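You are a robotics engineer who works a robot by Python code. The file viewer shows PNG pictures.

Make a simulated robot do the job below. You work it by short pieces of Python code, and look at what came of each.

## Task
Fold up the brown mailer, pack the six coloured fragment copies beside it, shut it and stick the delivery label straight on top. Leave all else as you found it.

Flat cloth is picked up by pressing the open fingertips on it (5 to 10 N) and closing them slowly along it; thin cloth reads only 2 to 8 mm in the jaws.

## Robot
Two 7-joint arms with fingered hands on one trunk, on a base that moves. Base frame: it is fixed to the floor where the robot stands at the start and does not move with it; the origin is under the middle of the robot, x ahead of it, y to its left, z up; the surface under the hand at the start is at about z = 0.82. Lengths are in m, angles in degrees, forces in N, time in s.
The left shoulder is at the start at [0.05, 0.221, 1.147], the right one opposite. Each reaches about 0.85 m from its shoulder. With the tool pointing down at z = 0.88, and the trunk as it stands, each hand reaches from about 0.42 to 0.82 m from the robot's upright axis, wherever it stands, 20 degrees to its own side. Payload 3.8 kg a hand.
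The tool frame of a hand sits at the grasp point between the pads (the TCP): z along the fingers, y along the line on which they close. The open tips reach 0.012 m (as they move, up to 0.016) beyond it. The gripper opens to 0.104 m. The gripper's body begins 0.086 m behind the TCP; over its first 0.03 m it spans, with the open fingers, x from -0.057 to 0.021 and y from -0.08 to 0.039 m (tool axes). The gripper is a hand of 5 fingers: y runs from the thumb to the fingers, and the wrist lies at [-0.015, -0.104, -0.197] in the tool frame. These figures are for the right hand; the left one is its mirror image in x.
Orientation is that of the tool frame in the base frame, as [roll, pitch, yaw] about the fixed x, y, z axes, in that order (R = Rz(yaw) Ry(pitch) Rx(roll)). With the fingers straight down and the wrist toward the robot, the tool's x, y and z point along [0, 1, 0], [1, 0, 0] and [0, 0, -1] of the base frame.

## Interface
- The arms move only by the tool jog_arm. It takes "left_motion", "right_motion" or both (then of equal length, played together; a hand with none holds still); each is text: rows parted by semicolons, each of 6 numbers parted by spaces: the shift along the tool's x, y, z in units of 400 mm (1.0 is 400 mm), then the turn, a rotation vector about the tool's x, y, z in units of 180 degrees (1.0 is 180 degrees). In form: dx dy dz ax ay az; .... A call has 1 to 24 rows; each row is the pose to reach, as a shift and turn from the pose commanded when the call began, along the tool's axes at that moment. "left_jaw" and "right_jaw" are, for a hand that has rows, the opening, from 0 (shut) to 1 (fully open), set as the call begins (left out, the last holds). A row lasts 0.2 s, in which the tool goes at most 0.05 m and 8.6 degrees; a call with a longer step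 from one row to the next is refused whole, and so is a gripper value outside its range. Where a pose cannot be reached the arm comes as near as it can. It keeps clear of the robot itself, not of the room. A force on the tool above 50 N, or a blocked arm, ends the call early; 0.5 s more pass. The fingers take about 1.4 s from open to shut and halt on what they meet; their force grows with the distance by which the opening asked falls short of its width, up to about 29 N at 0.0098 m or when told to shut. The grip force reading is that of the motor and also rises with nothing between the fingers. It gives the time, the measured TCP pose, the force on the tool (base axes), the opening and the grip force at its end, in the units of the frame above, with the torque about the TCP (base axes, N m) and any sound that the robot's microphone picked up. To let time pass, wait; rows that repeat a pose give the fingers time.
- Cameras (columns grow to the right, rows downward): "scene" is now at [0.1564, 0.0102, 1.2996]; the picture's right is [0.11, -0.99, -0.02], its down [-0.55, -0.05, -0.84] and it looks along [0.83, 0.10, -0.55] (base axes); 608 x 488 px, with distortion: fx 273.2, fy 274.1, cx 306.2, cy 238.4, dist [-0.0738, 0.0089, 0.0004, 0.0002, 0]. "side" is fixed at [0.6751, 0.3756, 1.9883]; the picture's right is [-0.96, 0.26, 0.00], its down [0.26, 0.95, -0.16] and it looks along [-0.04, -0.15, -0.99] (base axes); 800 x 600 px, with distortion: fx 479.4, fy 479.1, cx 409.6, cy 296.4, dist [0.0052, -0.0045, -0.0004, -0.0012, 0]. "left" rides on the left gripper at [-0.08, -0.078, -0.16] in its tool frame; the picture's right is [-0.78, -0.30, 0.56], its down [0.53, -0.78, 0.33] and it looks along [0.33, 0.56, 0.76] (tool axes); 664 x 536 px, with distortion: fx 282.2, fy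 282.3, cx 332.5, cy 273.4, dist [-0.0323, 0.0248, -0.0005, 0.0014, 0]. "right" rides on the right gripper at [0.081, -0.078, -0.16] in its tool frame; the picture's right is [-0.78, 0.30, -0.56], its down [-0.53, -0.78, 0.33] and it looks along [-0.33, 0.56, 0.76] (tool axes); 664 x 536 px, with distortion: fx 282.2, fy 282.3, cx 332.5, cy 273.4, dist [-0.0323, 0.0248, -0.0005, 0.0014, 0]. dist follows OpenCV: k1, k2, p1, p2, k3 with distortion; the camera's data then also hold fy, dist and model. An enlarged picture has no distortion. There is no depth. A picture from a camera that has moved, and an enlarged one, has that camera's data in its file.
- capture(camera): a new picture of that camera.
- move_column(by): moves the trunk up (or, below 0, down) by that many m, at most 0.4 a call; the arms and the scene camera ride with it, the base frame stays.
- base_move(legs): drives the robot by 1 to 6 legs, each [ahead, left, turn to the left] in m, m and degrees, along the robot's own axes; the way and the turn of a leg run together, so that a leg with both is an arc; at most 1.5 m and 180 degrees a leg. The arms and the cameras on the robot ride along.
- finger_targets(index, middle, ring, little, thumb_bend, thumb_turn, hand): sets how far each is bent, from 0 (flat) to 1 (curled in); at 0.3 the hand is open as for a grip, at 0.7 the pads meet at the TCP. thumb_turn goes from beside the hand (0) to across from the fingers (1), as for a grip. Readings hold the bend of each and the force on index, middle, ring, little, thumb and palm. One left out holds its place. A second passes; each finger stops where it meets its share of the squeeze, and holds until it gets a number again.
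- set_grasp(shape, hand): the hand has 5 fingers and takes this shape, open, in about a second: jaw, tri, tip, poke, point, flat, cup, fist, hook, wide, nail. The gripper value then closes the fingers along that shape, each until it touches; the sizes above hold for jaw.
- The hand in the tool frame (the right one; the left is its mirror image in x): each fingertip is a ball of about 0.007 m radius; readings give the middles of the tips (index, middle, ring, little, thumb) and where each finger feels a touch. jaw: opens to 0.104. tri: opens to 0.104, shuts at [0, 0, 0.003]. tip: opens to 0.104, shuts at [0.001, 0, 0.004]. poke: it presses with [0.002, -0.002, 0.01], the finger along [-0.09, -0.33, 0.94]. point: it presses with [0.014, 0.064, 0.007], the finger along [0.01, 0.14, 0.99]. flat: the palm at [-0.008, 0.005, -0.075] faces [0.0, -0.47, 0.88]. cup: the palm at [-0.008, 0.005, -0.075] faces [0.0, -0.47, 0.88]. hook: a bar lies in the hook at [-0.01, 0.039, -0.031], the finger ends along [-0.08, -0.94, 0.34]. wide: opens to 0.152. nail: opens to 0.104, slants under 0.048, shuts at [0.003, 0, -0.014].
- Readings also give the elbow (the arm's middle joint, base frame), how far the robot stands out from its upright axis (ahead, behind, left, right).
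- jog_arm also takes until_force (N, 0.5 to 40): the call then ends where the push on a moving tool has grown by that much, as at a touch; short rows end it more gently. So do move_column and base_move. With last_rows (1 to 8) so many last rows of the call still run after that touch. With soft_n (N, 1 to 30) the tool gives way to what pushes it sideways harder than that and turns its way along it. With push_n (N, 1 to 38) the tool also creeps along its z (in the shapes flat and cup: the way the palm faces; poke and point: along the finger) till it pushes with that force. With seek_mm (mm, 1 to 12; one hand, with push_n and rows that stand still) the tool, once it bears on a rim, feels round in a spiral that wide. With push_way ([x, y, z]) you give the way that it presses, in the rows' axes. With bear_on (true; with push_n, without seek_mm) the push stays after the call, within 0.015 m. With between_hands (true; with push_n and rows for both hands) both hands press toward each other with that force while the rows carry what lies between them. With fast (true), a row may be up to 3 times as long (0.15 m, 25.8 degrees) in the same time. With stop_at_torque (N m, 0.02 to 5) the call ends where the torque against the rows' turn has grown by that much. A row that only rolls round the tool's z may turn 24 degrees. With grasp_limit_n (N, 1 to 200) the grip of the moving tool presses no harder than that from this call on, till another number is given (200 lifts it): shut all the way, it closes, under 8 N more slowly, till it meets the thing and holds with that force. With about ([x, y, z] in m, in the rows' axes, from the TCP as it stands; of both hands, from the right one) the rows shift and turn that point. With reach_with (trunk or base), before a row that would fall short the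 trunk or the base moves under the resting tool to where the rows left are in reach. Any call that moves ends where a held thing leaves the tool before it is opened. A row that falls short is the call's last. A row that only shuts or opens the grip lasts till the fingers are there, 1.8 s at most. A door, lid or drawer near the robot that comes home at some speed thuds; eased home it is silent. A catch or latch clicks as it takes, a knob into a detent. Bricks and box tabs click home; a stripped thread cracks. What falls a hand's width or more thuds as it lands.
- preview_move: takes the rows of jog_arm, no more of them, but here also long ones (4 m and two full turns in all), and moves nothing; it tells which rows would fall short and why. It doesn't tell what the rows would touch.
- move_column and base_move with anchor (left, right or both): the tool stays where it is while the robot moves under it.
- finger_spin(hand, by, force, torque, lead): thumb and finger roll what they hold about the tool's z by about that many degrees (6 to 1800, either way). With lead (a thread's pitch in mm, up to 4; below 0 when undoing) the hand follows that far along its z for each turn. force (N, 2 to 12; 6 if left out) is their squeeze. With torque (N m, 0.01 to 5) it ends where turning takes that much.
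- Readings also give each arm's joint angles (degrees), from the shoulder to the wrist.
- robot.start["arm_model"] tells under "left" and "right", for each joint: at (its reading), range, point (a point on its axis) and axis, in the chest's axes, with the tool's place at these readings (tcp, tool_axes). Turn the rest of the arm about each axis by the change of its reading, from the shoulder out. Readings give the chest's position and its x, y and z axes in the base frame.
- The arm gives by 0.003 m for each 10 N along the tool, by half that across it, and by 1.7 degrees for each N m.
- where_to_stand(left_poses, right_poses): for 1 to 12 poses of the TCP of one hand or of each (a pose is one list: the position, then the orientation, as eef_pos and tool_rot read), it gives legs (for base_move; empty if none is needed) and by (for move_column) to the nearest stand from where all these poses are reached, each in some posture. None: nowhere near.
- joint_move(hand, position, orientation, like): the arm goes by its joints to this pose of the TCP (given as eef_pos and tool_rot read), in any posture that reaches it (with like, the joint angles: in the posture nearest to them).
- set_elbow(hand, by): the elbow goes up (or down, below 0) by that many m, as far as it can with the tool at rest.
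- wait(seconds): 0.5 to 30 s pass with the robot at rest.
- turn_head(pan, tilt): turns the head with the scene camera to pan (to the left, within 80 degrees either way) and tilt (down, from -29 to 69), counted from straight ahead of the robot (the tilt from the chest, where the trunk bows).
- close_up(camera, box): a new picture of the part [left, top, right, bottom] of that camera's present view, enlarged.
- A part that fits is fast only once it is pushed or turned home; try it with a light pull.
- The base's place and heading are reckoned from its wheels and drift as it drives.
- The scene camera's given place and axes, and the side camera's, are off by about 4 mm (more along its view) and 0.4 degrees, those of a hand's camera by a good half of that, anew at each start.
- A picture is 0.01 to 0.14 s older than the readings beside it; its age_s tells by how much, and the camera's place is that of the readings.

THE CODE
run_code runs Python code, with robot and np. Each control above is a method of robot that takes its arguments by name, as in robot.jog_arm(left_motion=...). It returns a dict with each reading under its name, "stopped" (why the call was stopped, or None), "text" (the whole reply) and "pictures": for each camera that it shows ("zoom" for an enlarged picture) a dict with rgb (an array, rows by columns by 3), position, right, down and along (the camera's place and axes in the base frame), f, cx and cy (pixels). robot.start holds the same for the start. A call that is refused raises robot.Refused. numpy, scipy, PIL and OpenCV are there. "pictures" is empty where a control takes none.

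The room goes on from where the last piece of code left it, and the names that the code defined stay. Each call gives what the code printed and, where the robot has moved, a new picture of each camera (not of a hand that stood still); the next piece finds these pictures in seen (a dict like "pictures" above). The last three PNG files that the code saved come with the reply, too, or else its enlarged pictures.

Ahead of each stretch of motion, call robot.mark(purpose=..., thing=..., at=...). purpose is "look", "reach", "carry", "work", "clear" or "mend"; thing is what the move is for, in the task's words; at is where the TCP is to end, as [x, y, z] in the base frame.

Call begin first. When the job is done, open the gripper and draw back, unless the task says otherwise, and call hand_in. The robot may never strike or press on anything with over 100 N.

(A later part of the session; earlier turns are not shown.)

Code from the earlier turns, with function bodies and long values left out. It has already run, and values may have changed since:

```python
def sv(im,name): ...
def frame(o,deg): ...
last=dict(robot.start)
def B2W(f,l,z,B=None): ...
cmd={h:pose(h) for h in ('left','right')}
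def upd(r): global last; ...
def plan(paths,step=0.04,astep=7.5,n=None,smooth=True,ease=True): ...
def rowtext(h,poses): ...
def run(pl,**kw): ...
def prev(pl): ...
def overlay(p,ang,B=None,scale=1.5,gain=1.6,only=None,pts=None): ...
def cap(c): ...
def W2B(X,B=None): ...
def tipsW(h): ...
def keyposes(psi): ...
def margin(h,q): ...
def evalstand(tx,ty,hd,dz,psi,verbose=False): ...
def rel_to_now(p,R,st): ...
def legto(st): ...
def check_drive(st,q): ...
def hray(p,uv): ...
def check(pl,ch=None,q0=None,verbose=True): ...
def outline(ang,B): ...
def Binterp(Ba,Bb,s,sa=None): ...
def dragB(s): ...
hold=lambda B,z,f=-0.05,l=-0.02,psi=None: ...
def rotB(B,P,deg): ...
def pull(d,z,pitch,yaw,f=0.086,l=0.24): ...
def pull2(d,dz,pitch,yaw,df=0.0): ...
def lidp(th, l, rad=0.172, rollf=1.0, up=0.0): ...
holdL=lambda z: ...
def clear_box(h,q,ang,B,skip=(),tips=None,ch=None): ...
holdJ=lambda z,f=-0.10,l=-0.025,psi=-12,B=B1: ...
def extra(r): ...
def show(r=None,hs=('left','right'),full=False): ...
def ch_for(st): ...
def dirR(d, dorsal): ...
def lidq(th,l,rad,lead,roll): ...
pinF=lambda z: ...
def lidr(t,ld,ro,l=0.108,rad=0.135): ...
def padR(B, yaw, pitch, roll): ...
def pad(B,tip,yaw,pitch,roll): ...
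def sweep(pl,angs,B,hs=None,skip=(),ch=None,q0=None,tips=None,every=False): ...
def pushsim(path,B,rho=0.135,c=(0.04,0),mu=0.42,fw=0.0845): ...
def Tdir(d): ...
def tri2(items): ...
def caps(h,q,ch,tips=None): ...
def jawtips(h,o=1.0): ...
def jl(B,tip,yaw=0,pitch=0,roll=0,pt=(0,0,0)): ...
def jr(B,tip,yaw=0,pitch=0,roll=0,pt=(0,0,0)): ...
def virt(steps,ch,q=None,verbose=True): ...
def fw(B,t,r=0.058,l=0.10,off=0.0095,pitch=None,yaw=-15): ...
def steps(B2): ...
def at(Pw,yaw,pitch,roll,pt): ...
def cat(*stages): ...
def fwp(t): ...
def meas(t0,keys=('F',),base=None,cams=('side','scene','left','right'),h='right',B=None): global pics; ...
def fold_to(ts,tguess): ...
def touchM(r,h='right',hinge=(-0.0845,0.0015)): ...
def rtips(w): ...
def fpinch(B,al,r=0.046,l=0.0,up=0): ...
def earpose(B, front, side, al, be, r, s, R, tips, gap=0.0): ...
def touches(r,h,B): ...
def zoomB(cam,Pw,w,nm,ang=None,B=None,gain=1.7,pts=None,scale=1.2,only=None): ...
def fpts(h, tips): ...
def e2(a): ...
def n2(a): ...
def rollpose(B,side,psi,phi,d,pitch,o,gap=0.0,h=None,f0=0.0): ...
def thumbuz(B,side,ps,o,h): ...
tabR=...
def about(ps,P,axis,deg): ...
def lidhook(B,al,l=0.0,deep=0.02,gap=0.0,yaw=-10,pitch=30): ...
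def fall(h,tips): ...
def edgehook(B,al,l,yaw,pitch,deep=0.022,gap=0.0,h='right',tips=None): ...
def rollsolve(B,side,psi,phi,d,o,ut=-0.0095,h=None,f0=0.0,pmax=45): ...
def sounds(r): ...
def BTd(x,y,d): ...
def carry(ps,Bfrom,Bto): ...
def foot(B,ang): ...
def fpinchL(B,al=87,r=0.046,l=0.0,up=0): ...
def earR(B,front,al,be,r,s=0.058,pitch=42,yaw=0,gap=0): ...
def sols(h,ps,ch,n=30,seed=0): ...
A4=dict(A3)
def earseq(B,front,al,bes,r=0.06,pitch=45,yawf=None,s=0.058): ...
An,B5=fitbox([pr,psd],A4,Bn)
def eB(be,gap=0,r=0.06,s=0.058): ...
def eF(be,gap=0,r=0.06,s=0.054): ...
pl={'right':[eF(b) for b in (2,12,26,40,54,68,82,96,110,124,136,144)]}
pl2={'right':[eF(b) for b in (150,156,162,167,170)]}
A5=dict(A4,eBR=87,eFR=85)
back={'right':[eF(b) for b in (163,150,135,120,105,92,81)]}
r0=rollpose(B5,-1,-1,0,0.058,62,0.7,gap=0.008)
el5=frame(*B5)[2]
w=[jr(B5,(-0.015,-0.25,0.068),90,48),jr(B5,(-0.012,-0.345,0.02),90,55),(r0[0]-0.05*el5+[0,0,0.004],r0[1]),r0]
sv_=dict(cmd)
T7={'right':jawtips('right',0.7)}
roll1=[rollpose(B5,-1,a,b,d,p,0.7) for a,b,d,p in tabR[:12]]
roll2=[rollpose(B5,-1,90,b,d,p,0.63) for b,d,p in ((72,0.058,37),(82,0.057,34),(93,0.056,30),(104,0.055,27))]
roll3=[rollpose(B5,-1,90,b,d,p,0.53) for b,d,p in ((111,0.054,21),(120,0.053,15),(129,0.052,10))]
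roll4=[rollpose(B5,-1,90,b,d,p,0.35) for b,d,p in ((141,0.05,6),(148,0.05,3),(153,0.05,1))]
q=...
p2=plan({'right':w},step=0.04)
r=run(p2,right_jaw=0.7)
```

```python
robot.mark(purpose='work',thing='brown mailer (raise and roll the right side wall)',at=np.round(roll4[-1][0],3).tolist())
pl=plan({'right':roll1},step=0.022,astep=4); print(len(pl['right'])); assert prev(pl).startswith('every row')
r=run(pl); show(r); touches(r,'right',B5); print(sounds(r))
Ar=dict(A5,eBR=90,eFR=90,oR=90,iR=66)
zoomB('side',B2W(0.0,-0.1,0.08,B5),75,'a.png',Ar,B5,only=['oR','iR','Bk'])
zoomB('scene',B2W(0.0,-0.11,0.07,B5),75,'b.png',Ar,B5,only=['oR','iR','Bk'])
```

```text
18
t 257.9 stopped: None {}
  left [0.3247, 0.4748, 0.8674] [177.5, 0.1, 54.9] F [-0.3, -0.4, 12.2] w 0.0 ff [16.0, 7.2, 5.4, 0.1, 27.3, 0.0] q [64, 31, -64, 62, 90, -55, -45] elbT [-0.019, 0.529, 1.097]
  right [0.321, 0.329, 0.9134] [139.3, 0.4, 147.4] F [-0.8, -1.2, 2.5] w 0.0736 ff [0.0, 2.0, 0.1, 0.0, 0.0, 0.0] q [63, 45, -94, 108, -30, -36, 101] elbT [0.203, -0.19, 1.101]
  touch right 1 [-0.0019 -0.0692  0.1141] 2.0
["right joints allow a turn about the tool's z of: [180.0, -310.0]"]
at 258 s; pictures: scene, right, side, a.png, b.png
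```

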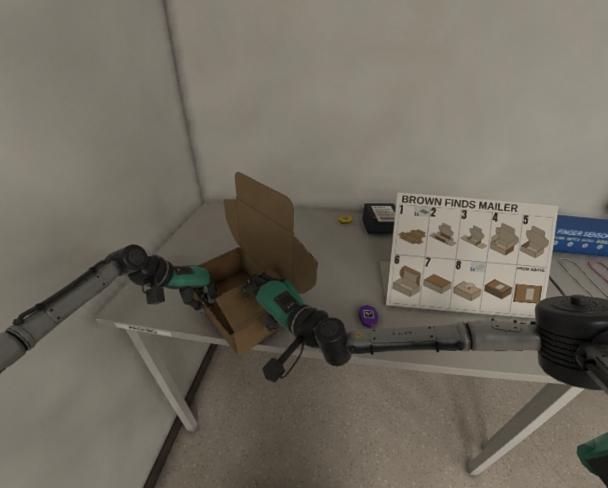

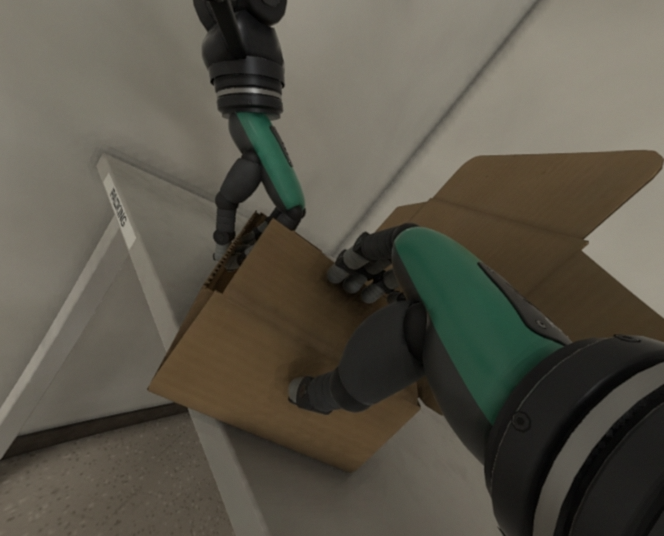

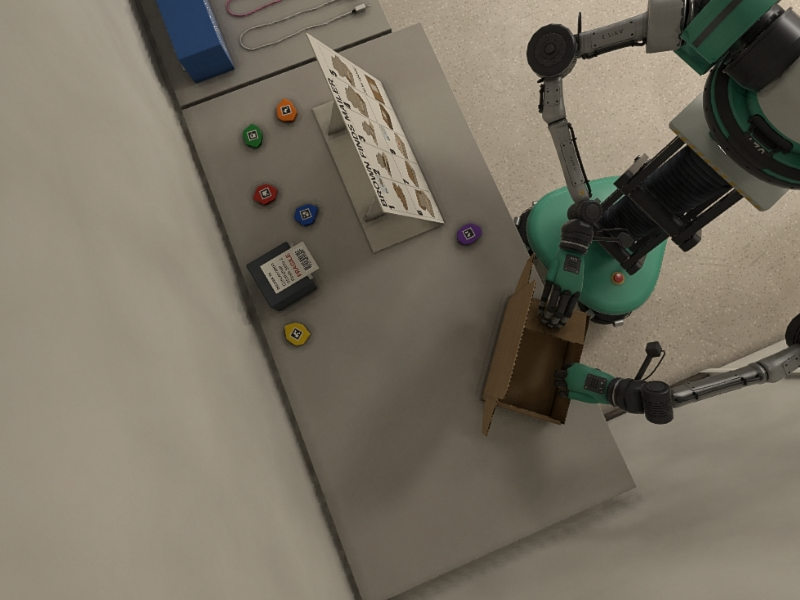

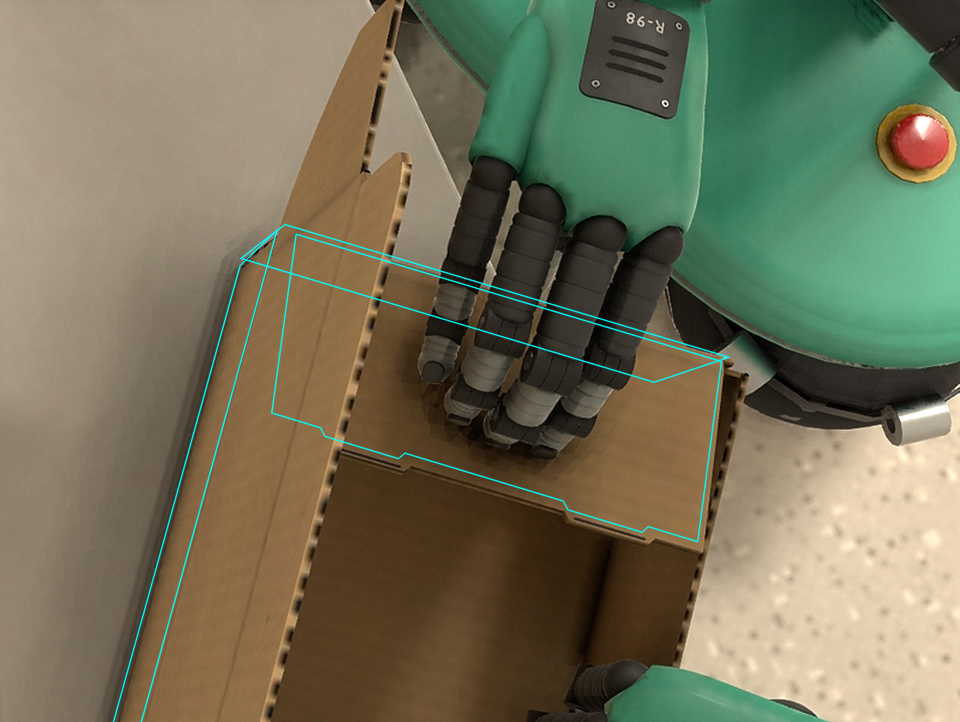

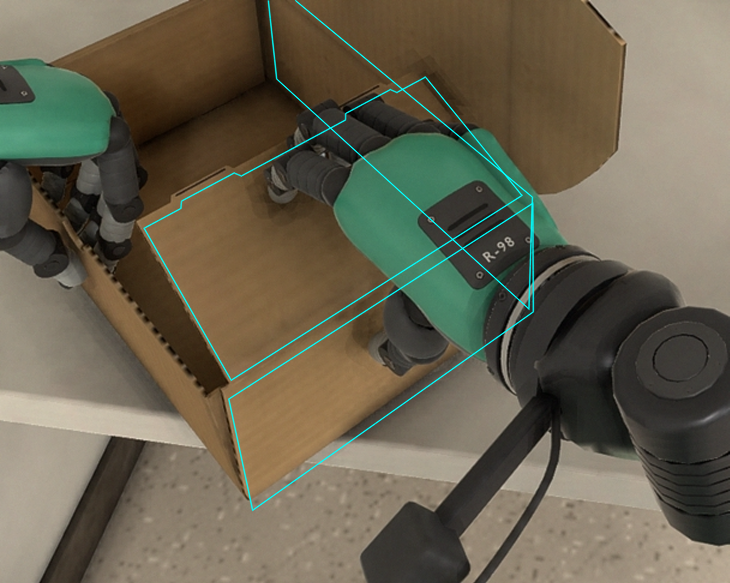

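```python
def okF(r,lim=9): return (not r['stopped']) and np.linalg.norm(last['right_wrist_force'])<lim
for s_,o in ((roll2,0.63),(roll3,0.53),(roll4,0.35)):
    pl=plan({'right':s_},step=0.008,astep=3.5,ease=False); assert prev(pl).startswith('every row')
    r=run(pl,right_jaw=o); show(r,hs=('right',)); touches(r,'right',B5); print(sounds(r))
    if not okF(r): break
show(r,hs=('left',))
Ar=dict(A5,eBR=90,eFR=90,oR=90,iR=153)
zoomB('side',B2W(0.0,-0.1,0.06,B5),65,'a.png',Ar,B5,only=['oR','iR','Bk'])
sv(overlay(cap('left'),Ar,B5,only=['oR','iR']),'b.png')
```

```text
t 259.5 stopped: None {}
  right [0.3246, 0.3346, 0.8848] [152.5, -0.2, 147.8] F [0.1, -1.0, 4.4] w 0.0562 ff [2.5, 0.0, 0.6, 0.1, 1.5, 0.0] q [74, 40, -101, 103, -4, -35, 87] elbT [0.22, -0.166, 1.128]
  touch right 0 [-0.016  -0.0729  0.0722] 2.5
  touch right 2 [ 0.0164 -0.0772  0.0732] 0.6
  touch right 4 [-0.0099 -0.1273  0.0459] 1.5
["right joints allow a turn about the tool's z of: [160.0, -320.0]"]
t 261.0 stopped: stopped in row 5 (right hand): the held thing left the tool; the commanded pose is now the measured one {}
  right [0.3229, 0.3324, 0.8813] [165.0, 0.0, 147.9] F [1.0, 0.8, 2.6] w 0.0563 ff [0.5, 1.6, 0.0, 0.0, 0.0, 0.0] q [87, 35, -110, 100, 23, -36, 76] elbT [0.239, -0.136, 1.182]
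  >> ['stopped in row 5 (right hand): the held thing left the tool; the commanded pose is now the measured one']
  touch right 0 [-0.017  -0.0747  0.0619] 0.5
  touch right 1 [ 0.0018 -0.0721  0.0592] 1.6
["right joints allow a turn about the tool's z of: [160.0, -350.0]", 'stopped in row 5 (right hand): the held thing left the tool; the commanded pose is now the measured one']
t 261.0 stopped: stopped in row 5 (right hand): the held thing left the tool; the commanded pose is now the measured one {}
  left [0.3243, 0.4758, 0.8662] [177.5, -0.2, 54.9] F [0.3, 0.7, 13.1] w 0.0 ff [16.4, 6.7, 4.9, 0.1, 27.2, 0.0] q [64, 31, -64, 62, 90, -55, -45] elbT [-0.019, 0.529, 1.097]
  >> ['stopped in row 5 (right hand): the held thing left the tool; the commanded pose is now the measured one']
at 261 s; pictures: scene, right, side, a.png, b.png
```

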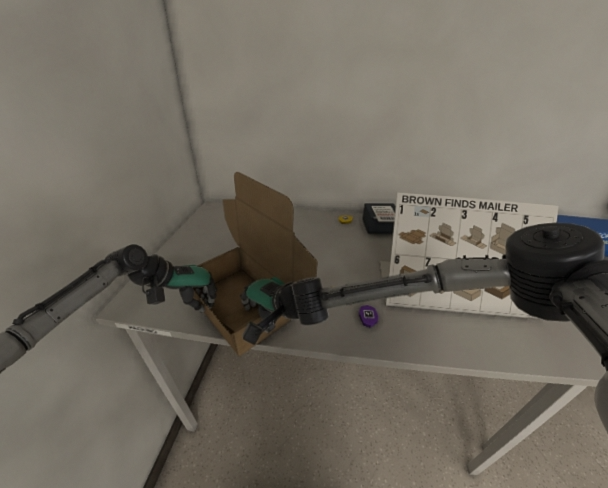

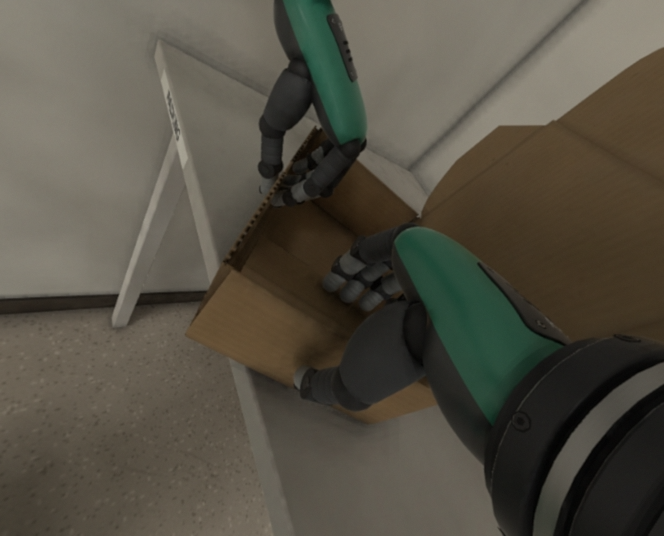

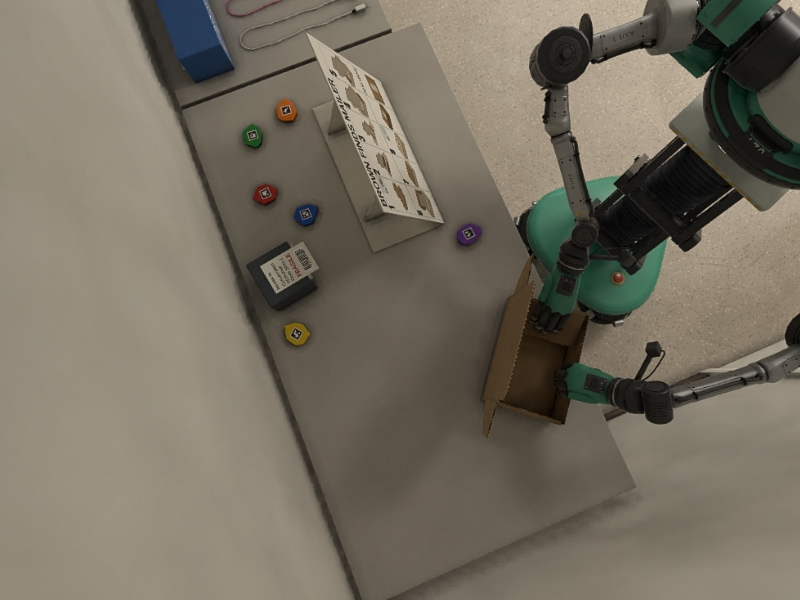

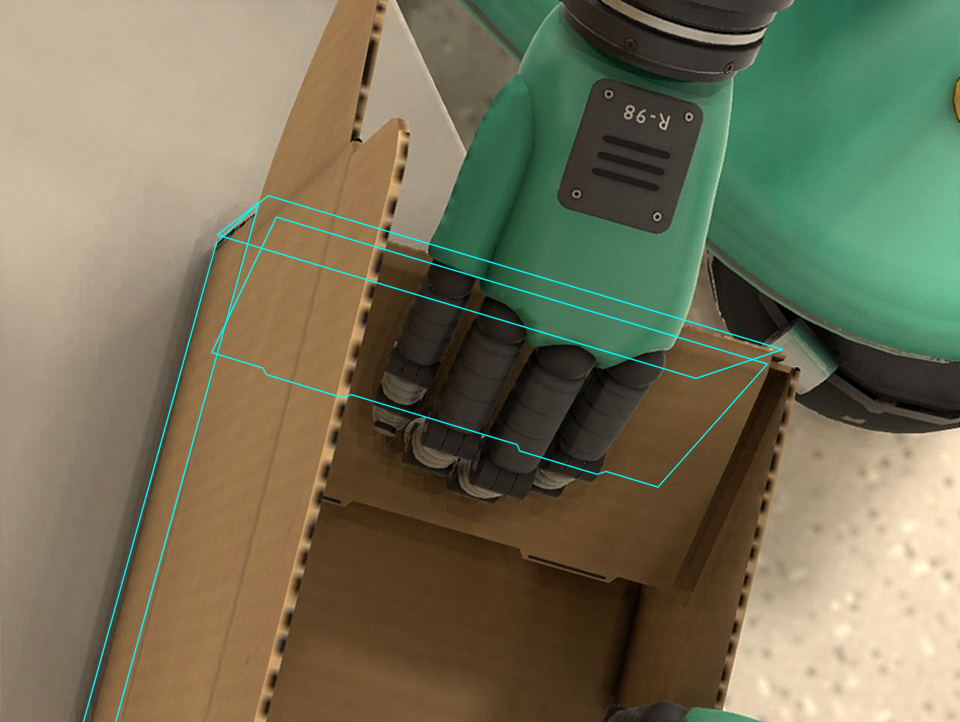

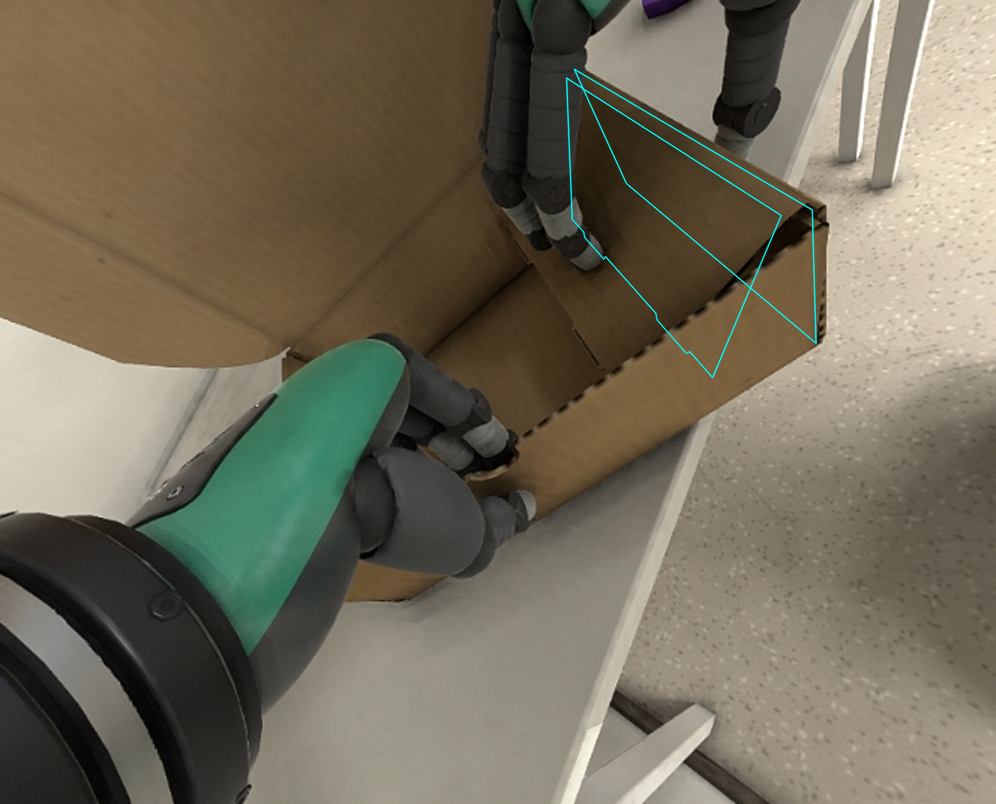

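```python
pl=plan({'right':roll3[-1:]+roll4},step=0.006,astep=3.0,ease=False); print(len(pl['right'])); assert prev(pl).startswith('every row')
r=run(pl,right_jaw=0.35); show(r); touches(r,'right',B5); print(sounds(r)); print(W2B(tipsW('right'),B5).round(3))
Ar=dict(A5,eBR=90,eFR=90,oR=90,iR=153)
zoomB('side',B2W(0.0,-0.1,0.06,B5),65,'a.png',Ar,B5,only=['oR','iR','Bk'])
sv(overlay(cap('left'),Ar,B5,only=['oR','iR']),'b.png')
```

```text
5
t 262.7 stopped: None {}
  left [0.3246, 0.4758, 0.8662] [177.3, 0.0, 55.0] F [1.5, 0.5, 14.0] w 0.0003 ff [16.2, 7.9, 4.9, 0.2, 27.6, 0.0] q [64, 31, -64, 62, 90, -55, -45] elbT [-0.019, 0.529, 1.097]
  right [0.3173, 0.3241, 0.8662] [178.9, 0.0, 147.7] F [1.2, 3.1, 0.9] w 0.0396 ff [1.9, 0.9, 0.0, 0.1, 0.0, 0.1] q [95, 28, -117, 94, 52, -36, 60] elbT [0.249, -0.103, 1.21]
  touch right 0 [-0.0167 -0.0907  0.0396] 1.9
  touch right 1 [ 0.     -0.0908  0.0392] 0.9
["right joints allow a turn about the tool's z of: [140.0, -10.0]"]
[[-0.018 -0.087  0.043]
 [-0.    -0.086  0.043]
 [ 0.017 -0.086  0.047]
 [ 0.032 -0.089  0.058]
 [-0.012 -0.137  0.044]]
at 263 s; pictures: scene, right, side, a.png, b.png
```

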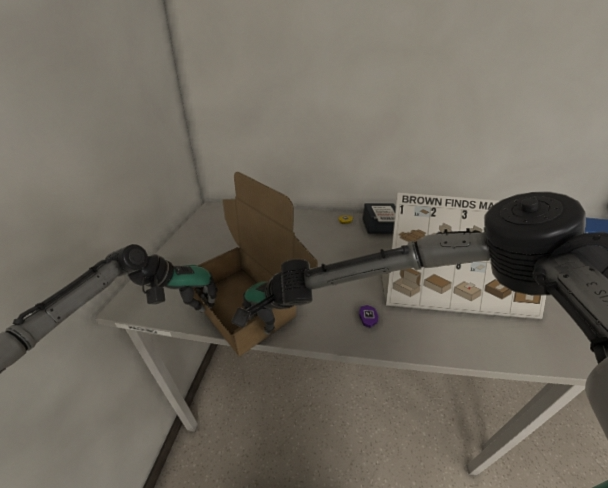

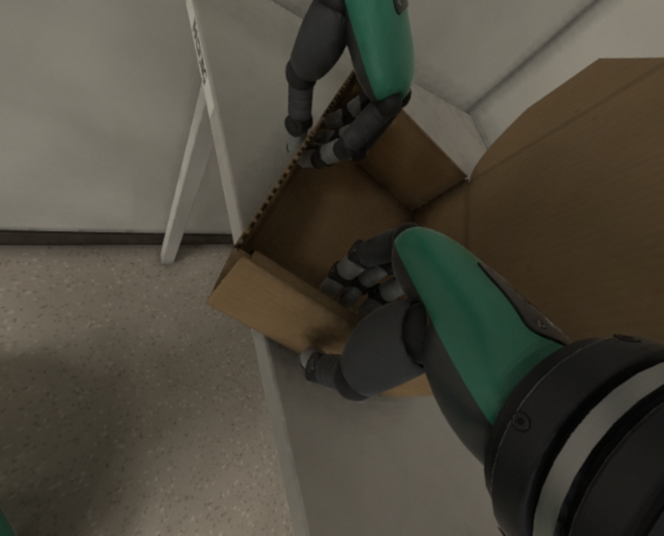

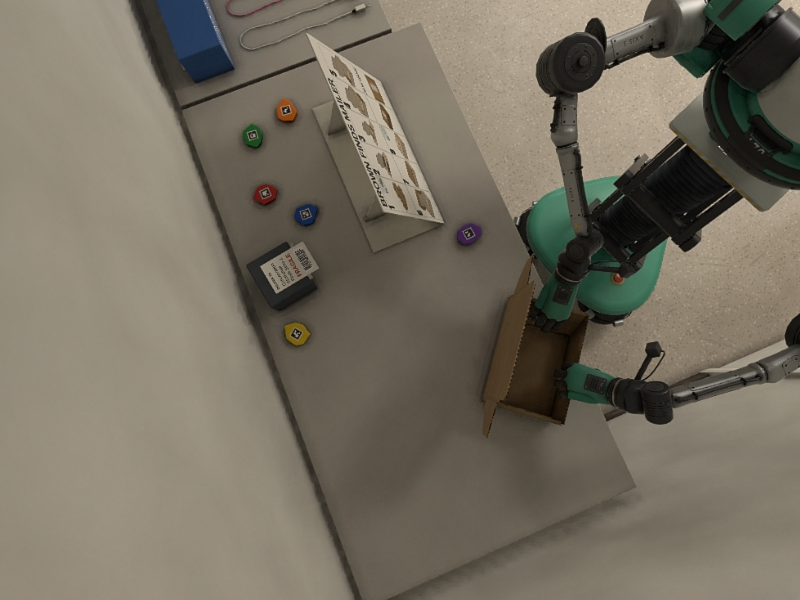

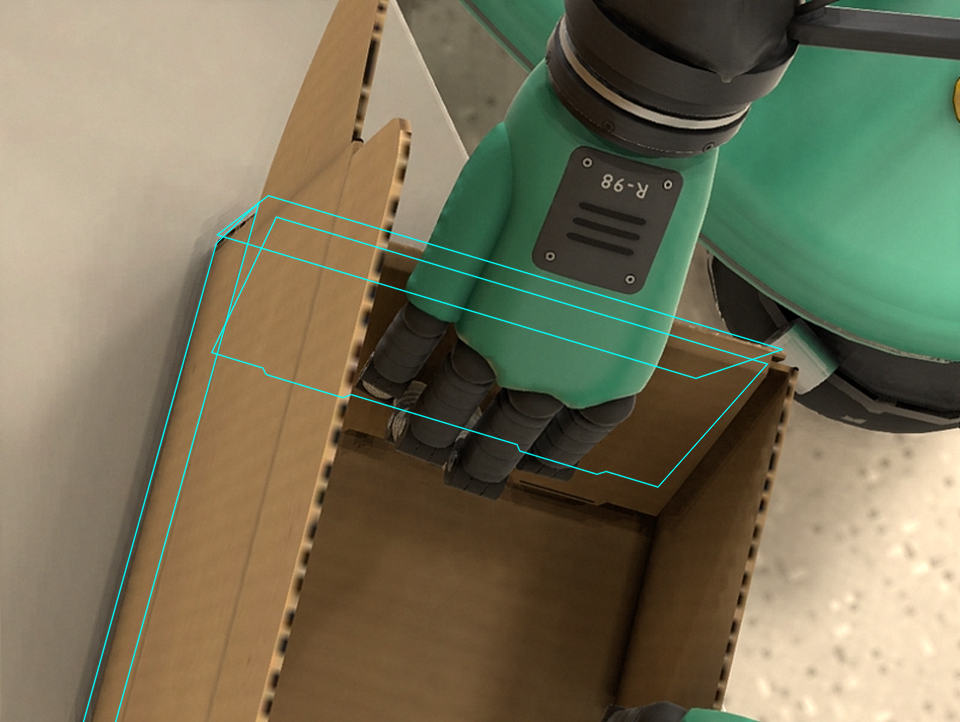

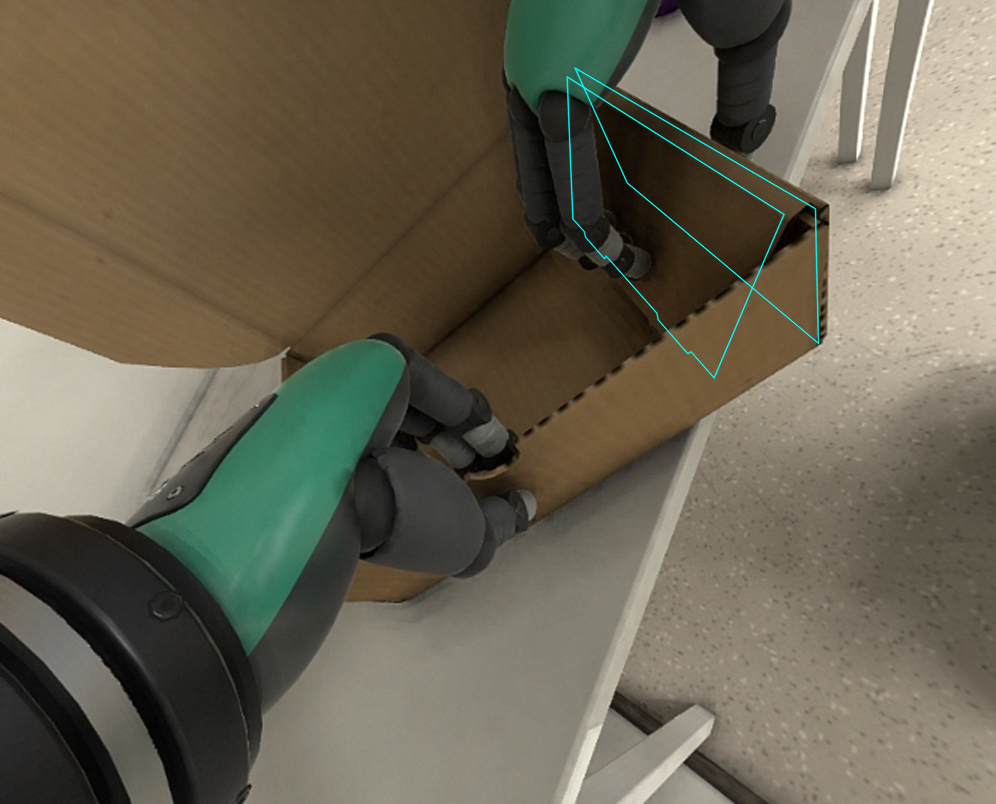

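```python
print(W2B(cmd['right'][0],B5))
sq=jr(B5,(-0.011,-0.1235,0.038),90,0)
robot.mark(purpose='work',thing='brown mailer (press the right inner wall home)',at=np.round(sq[0],3).tolist())
pl=plan({'right':[sq]},n=4,ease=False); pl={'right':pl['right']+[sq]*8}
r=run(pl,right_jaw=0.0); show(r); touches(r,'right',B5); print(sounds(r))
Ar=dict(A5,eBR=90,eFR=90,oR=90,iR=180)
zoomB('side',B2W(0.0,-0.1,0.06,B5),65,'a.png',Ar,B5,only=['oR','iR','Bk'])
sv(overlay(cap('left'),Ar,B5,only=['oR','iR']),'b.png')
```

```text
[-0.011      -0.11788529  0.04652239]
t 265.9 stopped: None {}
  left [0.3244, 0.4757, 0.8662] [177.5, -0.1, 55.0] F [1.6, 1.2, 13.6] w 0.0 ff [16.5, 7.3, 5.0, 0.2, 27.6, 0.0] q [64, 31, -64, 62, 90, -55, -45] elbT [-0.019, 0.529, 1.097]
  right [0.3135, 0.3165, 0.8561] [179.7, -0.3, 147.8] F [-2.3, -3.9, 0.6] w 0.0248 ff [11.4, 4.4, 1.3, 0.1, 21.7, 0.1] q [94, 29, -117, 94, 52, -36, 60] elbT [0.247, -0.106, 1.207]
  touch right 0 [-0.0148 -0.1063  0.0317] 11.4
  touch right 1 [ 0.0011 -0.1064  0.0328] 4.4
  touch right 2 [ 0.0182 -0.1069  0.0346] 1.3
  touch right 4 [-0.0097 -0.129   0.0355] 21.7
["right joints allow a turn about the tool's z of: [140.0, -10.0]"]
at 267 s; pictures: scene, right, side, a.png, b.png
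```

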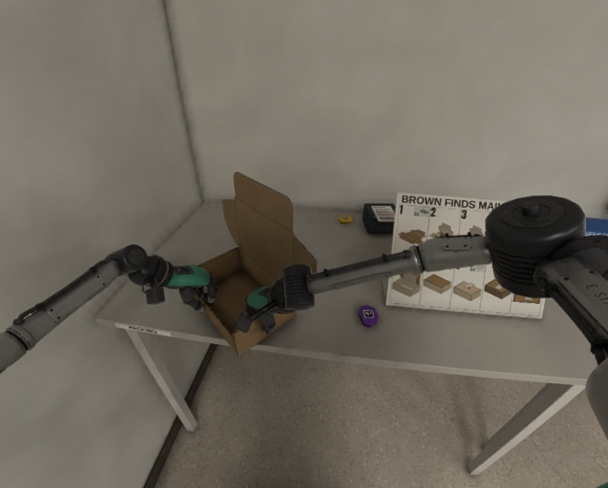

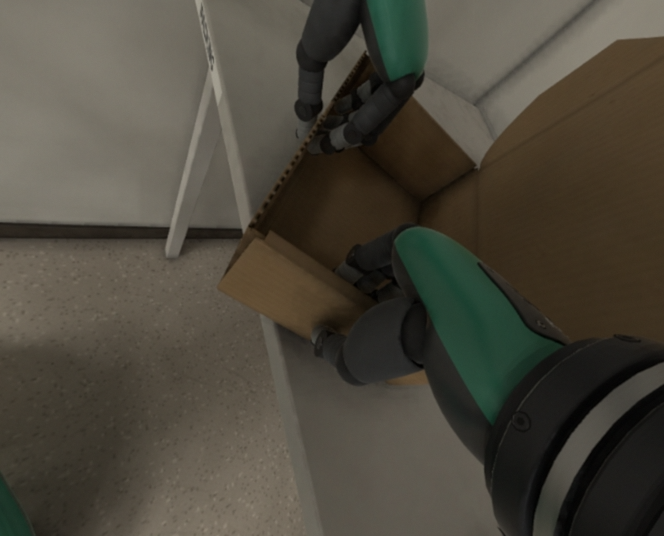

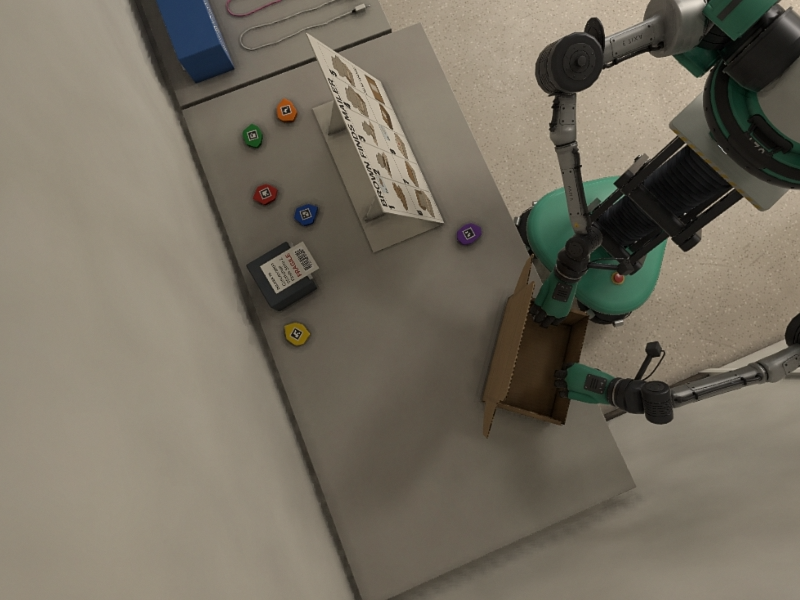

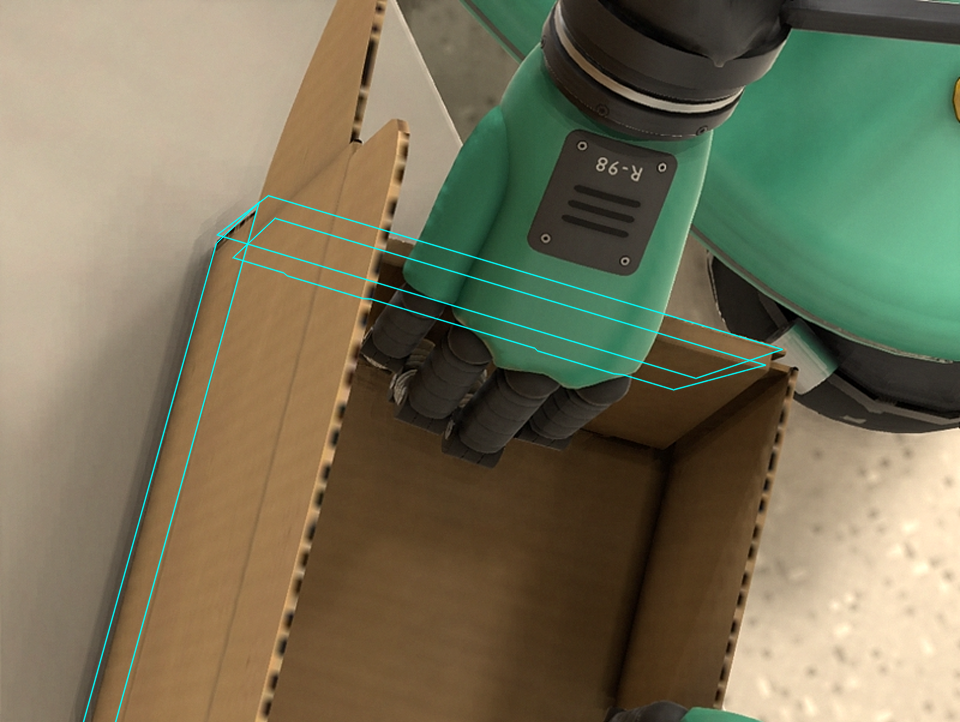

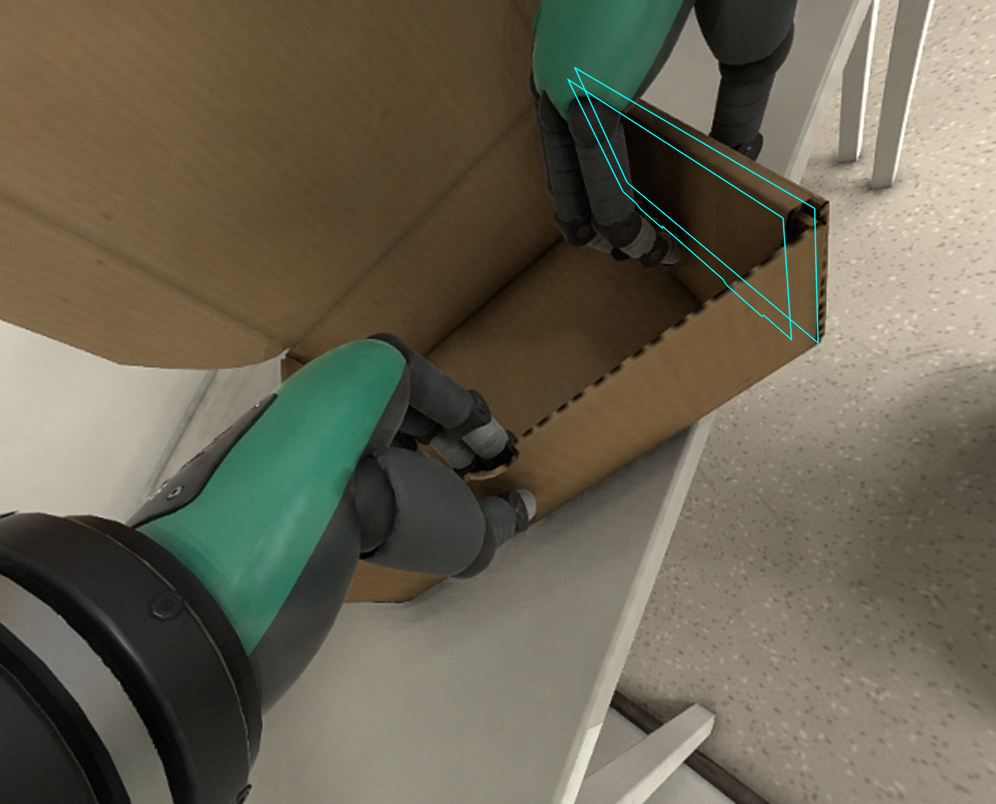

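```python
sq2=jr(B5,(-0.011,-0.1275,0.038),90,0)
pl=plan({'right':[sq2]},n=3,ease=False); pl={'right':pl['right']+[sq2]*3}
r=run(pl); show(r); touches(r,'right',B5); print(sounds(r)); print(W2B(tipsW('right'),B5).round(4))
zoomB('side',B2W(0.0,-0.1,0.06,B5),45,'a.png',Ar,B5,only=['oR','iR','Bk'])
zoomB('left',B2W(-0.02,-0.12,0.04,B5),110,'b.png',Ar,B5,only=['oR','iR'],gain=2.2)
```

```text
t 268.9 stopped: None {}
  left [0.3249, 0.4762, 0.8669] [177.6, 0.0, 55.0] F [0.4, 3.0, 13.2] w 0.0 ff [16.8, 6.8, 4.3, 0.0, 27.8, 0.0] q [64, 31, -64, 62, 90, -55, -45] elbT [-0.019, 0.529, 1.097]
  right [0.3125, 0.3132, 0.8555] [179.9, -0.3, 147.6] F [-0.2, -4.2, 0.2] w 0.0161 ff [10.9, 3.5, 2.7, 0.9, 21.1, 0.1] q [95, 29, -119, 95, 51, -36, 62] elbT [0.247, -0.104, 1.209]
  touch right 0 [-0.015  -0.115   0.0328] 10.9
  touch right 1 [ 0.0015 -0.1163  0.0337] 3.5
  touch right 2 [ 0.0184 -0.1159  0.0356] 2.7
  touch right 3 [ 0.0329 -0.114   0.0482] 0.9
  touch right 4 [-0.0093 -0.1254  0.0359] 21.1
["right joints allow a turn about the tool's z of: [140.0, -10.0]"]
[[-0.0148 -0.1116  0.0326]
 [ 0.0009 -0.1107  0.0331]
 [ 0.0191 -0.1108  0.0359]
 [ 0.0331 -0.1101  0.0488]
 [-0.0093 -0.1291  0.0355]]
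at 269 s; pictures: scene, right, side, a.png, b.png
```

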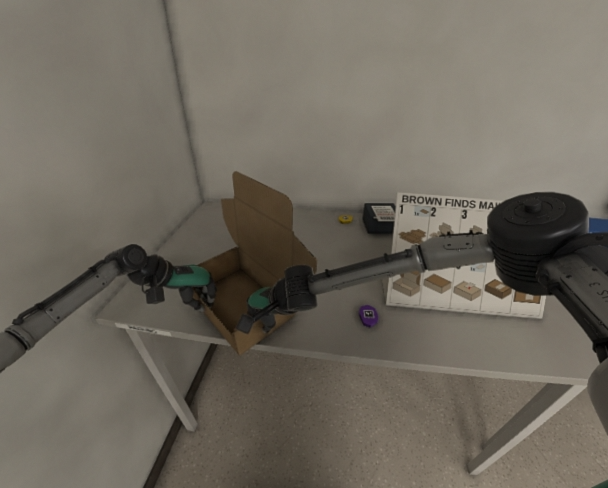

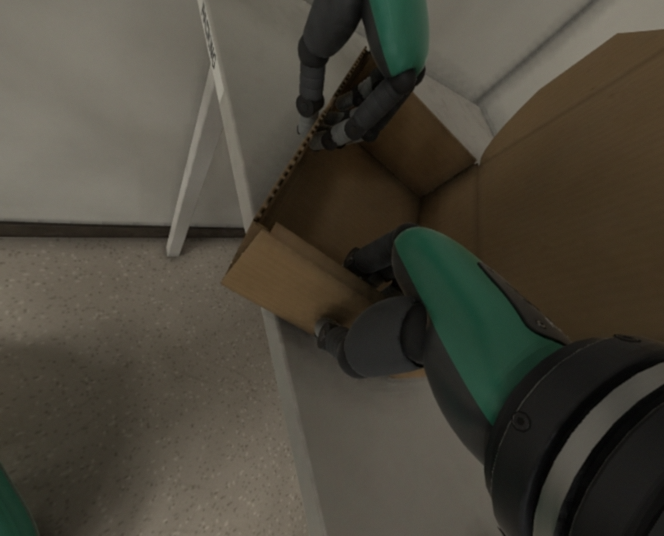

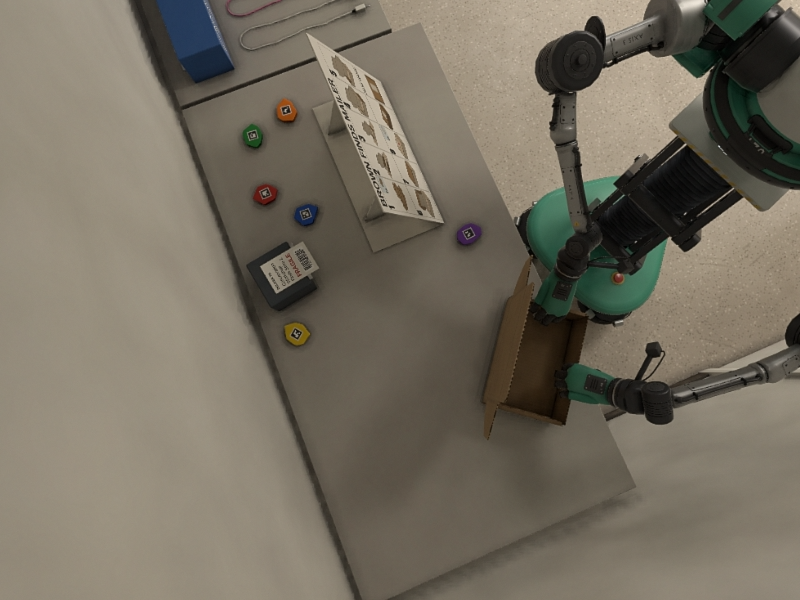

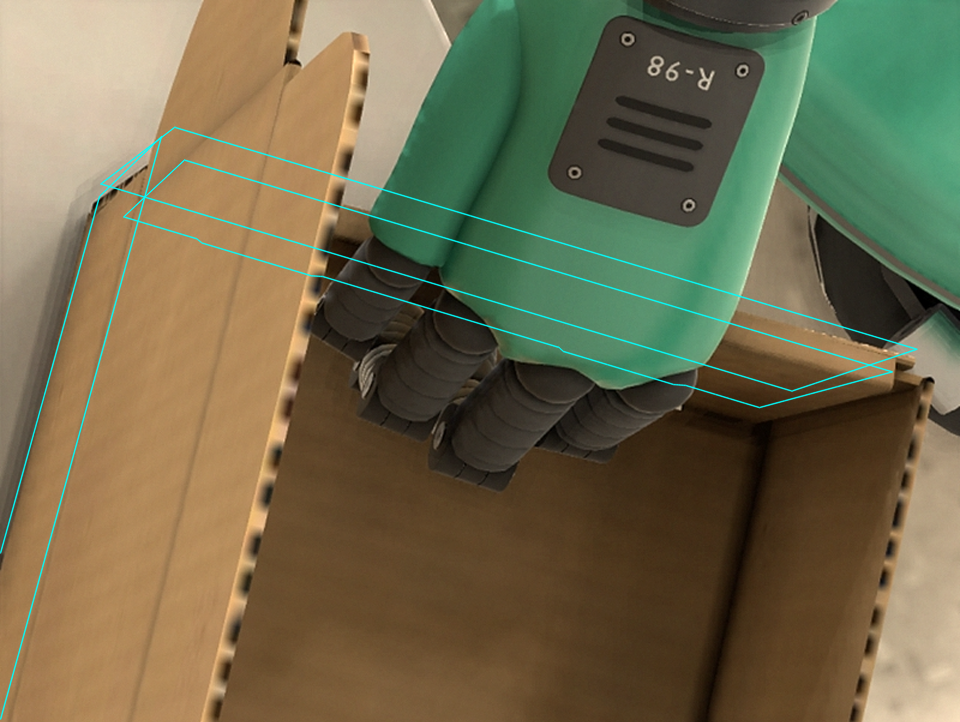

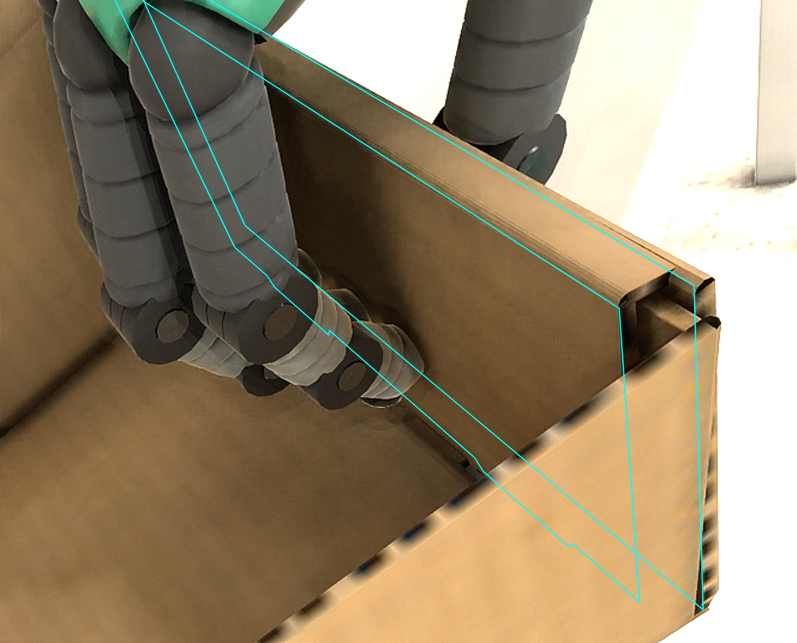

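```python
robot.mark(purpose='work',thing='brown mailer (press the right wall tabs into their slots)',at=np.round(cmd['right'][0]-[0,0,0.003],3).tolist())
r=run({'right':[cmd['right']]*6},push_n=15); show(r); touches(r,'right',B5); print(sounds(r))
zoomB('left',B2W(-0.03,-0.118,0.02,B5),70,'b.png',Ar,B5,only=['slotR1'],gain=2.6)
```

```text
t 270.3 stopped: None {}
  left [0.3247, 0.4761, 0.867] [177.4, -0.1, 55.1] F [3.6, 3.3, 11.8] w 0.0 ff [17.1, 7.1, 4.7, 0.0, 26.9, 0.0] q [64, 31, -64, 62, 90, -55, -45] elbT [-0.019, 0.529, 1.097]
  right [0.3114, 0.3136, 0.8544] [179.2, -0.2, 147.7] F [-2.3, -8.0, 14.7] w 0.0157 ff [10.4, 3.9, 3.6, 0.5, 25.7, 0.0] q [94, 29, -118, 95, 50, -36, 62] elbT [0.25, -0.107, 1.205]
  touch right 0 [-0.0157 -0.1171  0.0323] 10.4
  touch right 1 [ 0.0008 -0.1166  0.0326] 3.9
  touch right 2 [ 0.0177 -0.1162  0.0357] 3.6
  touch right 3 [ 0.0315 -0.1156  0.047 ] 0.5
  touch right 4 [-0.011  -0.1258  0.0344] 25.7
["right joints allow a turn about the tool's z of: [140.0, -10.0]"]
at 270 s; pictures: scene, side, b.png
```

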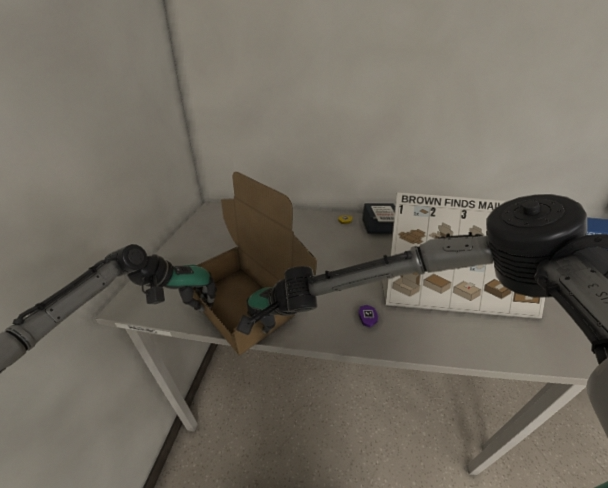

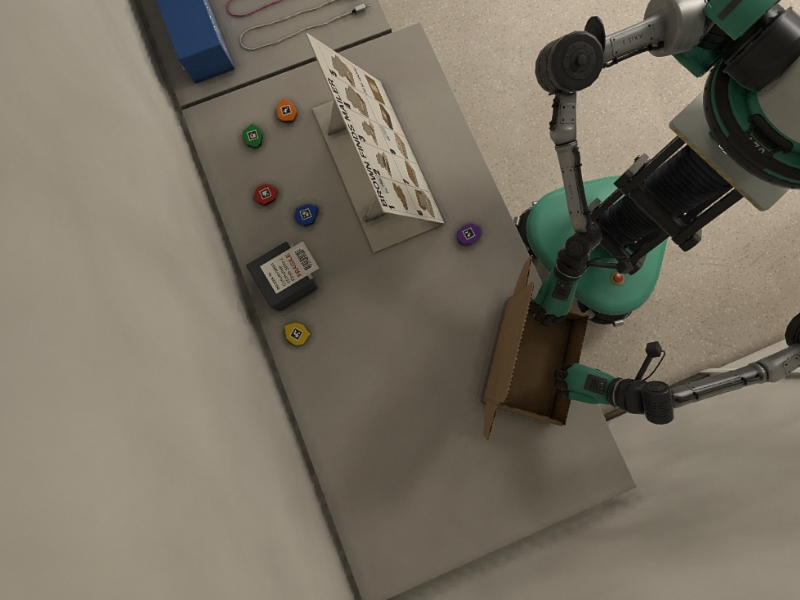

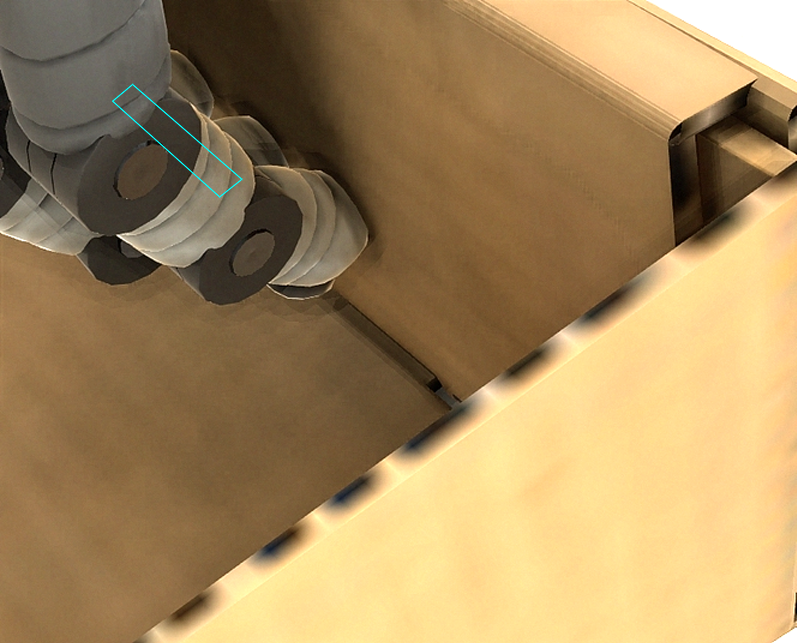

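```python
print(last['right_bend'])
r=upd(robot.finger_targets(thumb_bend=0.55,hand='right')); show(r); touches(r,'right',B5); print(sounds(r)); print(W2B(tipsW('right'),B5).round(4))
zoomB('left',B2W(-0.03,-0.118,0.02,B5),70,'b.png',Ar,B5,only=['slotR1'],gain=2.6)
```

```text
[0.64, 0.64, 0.63, 0.64, 0.74, 1.0]
t 271.4 stopped: None {'heard': 'click, click'}
  left [0.3248, 0.4763, 0.867] [177.5, 0.0, 55.1] F [0.8, 1.7, 12.4] w 0.0 ff [16.7, 6.9, 4.5, 0.1, 27.4, 0.0] q [64, 31, -64, 62, 90, -55, -45] elbT [-0.018, 0.531, 1.097]
  right [0.3124, 0.3146, 0.8465] [179.8, -0.2, 147.6] F [0.4, 1.0, -1.1] w 0.0324 ff [0.6, 0.3, 0.1, 0.0, 0.1, 0.0] q [94, 28, -118, 94, 50, -36, 62] elbT [0.249, -0.103, 1.201]
  >> ['heard: click, click']
  touch right 0 [-0.0149 -0.1171  0.0234] 0.6
['heard: click, click']
[[-0.0144 -0.1101  0.0233]
 [ 0.0013 -0.11    0.0242]
 [ 0.0181 -0.1094  0.0273]
 [ 0.0322 -0.109   0.0399]
 [-0.0055 -0.1576  0.0245]]
at 271 s; pictures: scene, right, side, b.png
```

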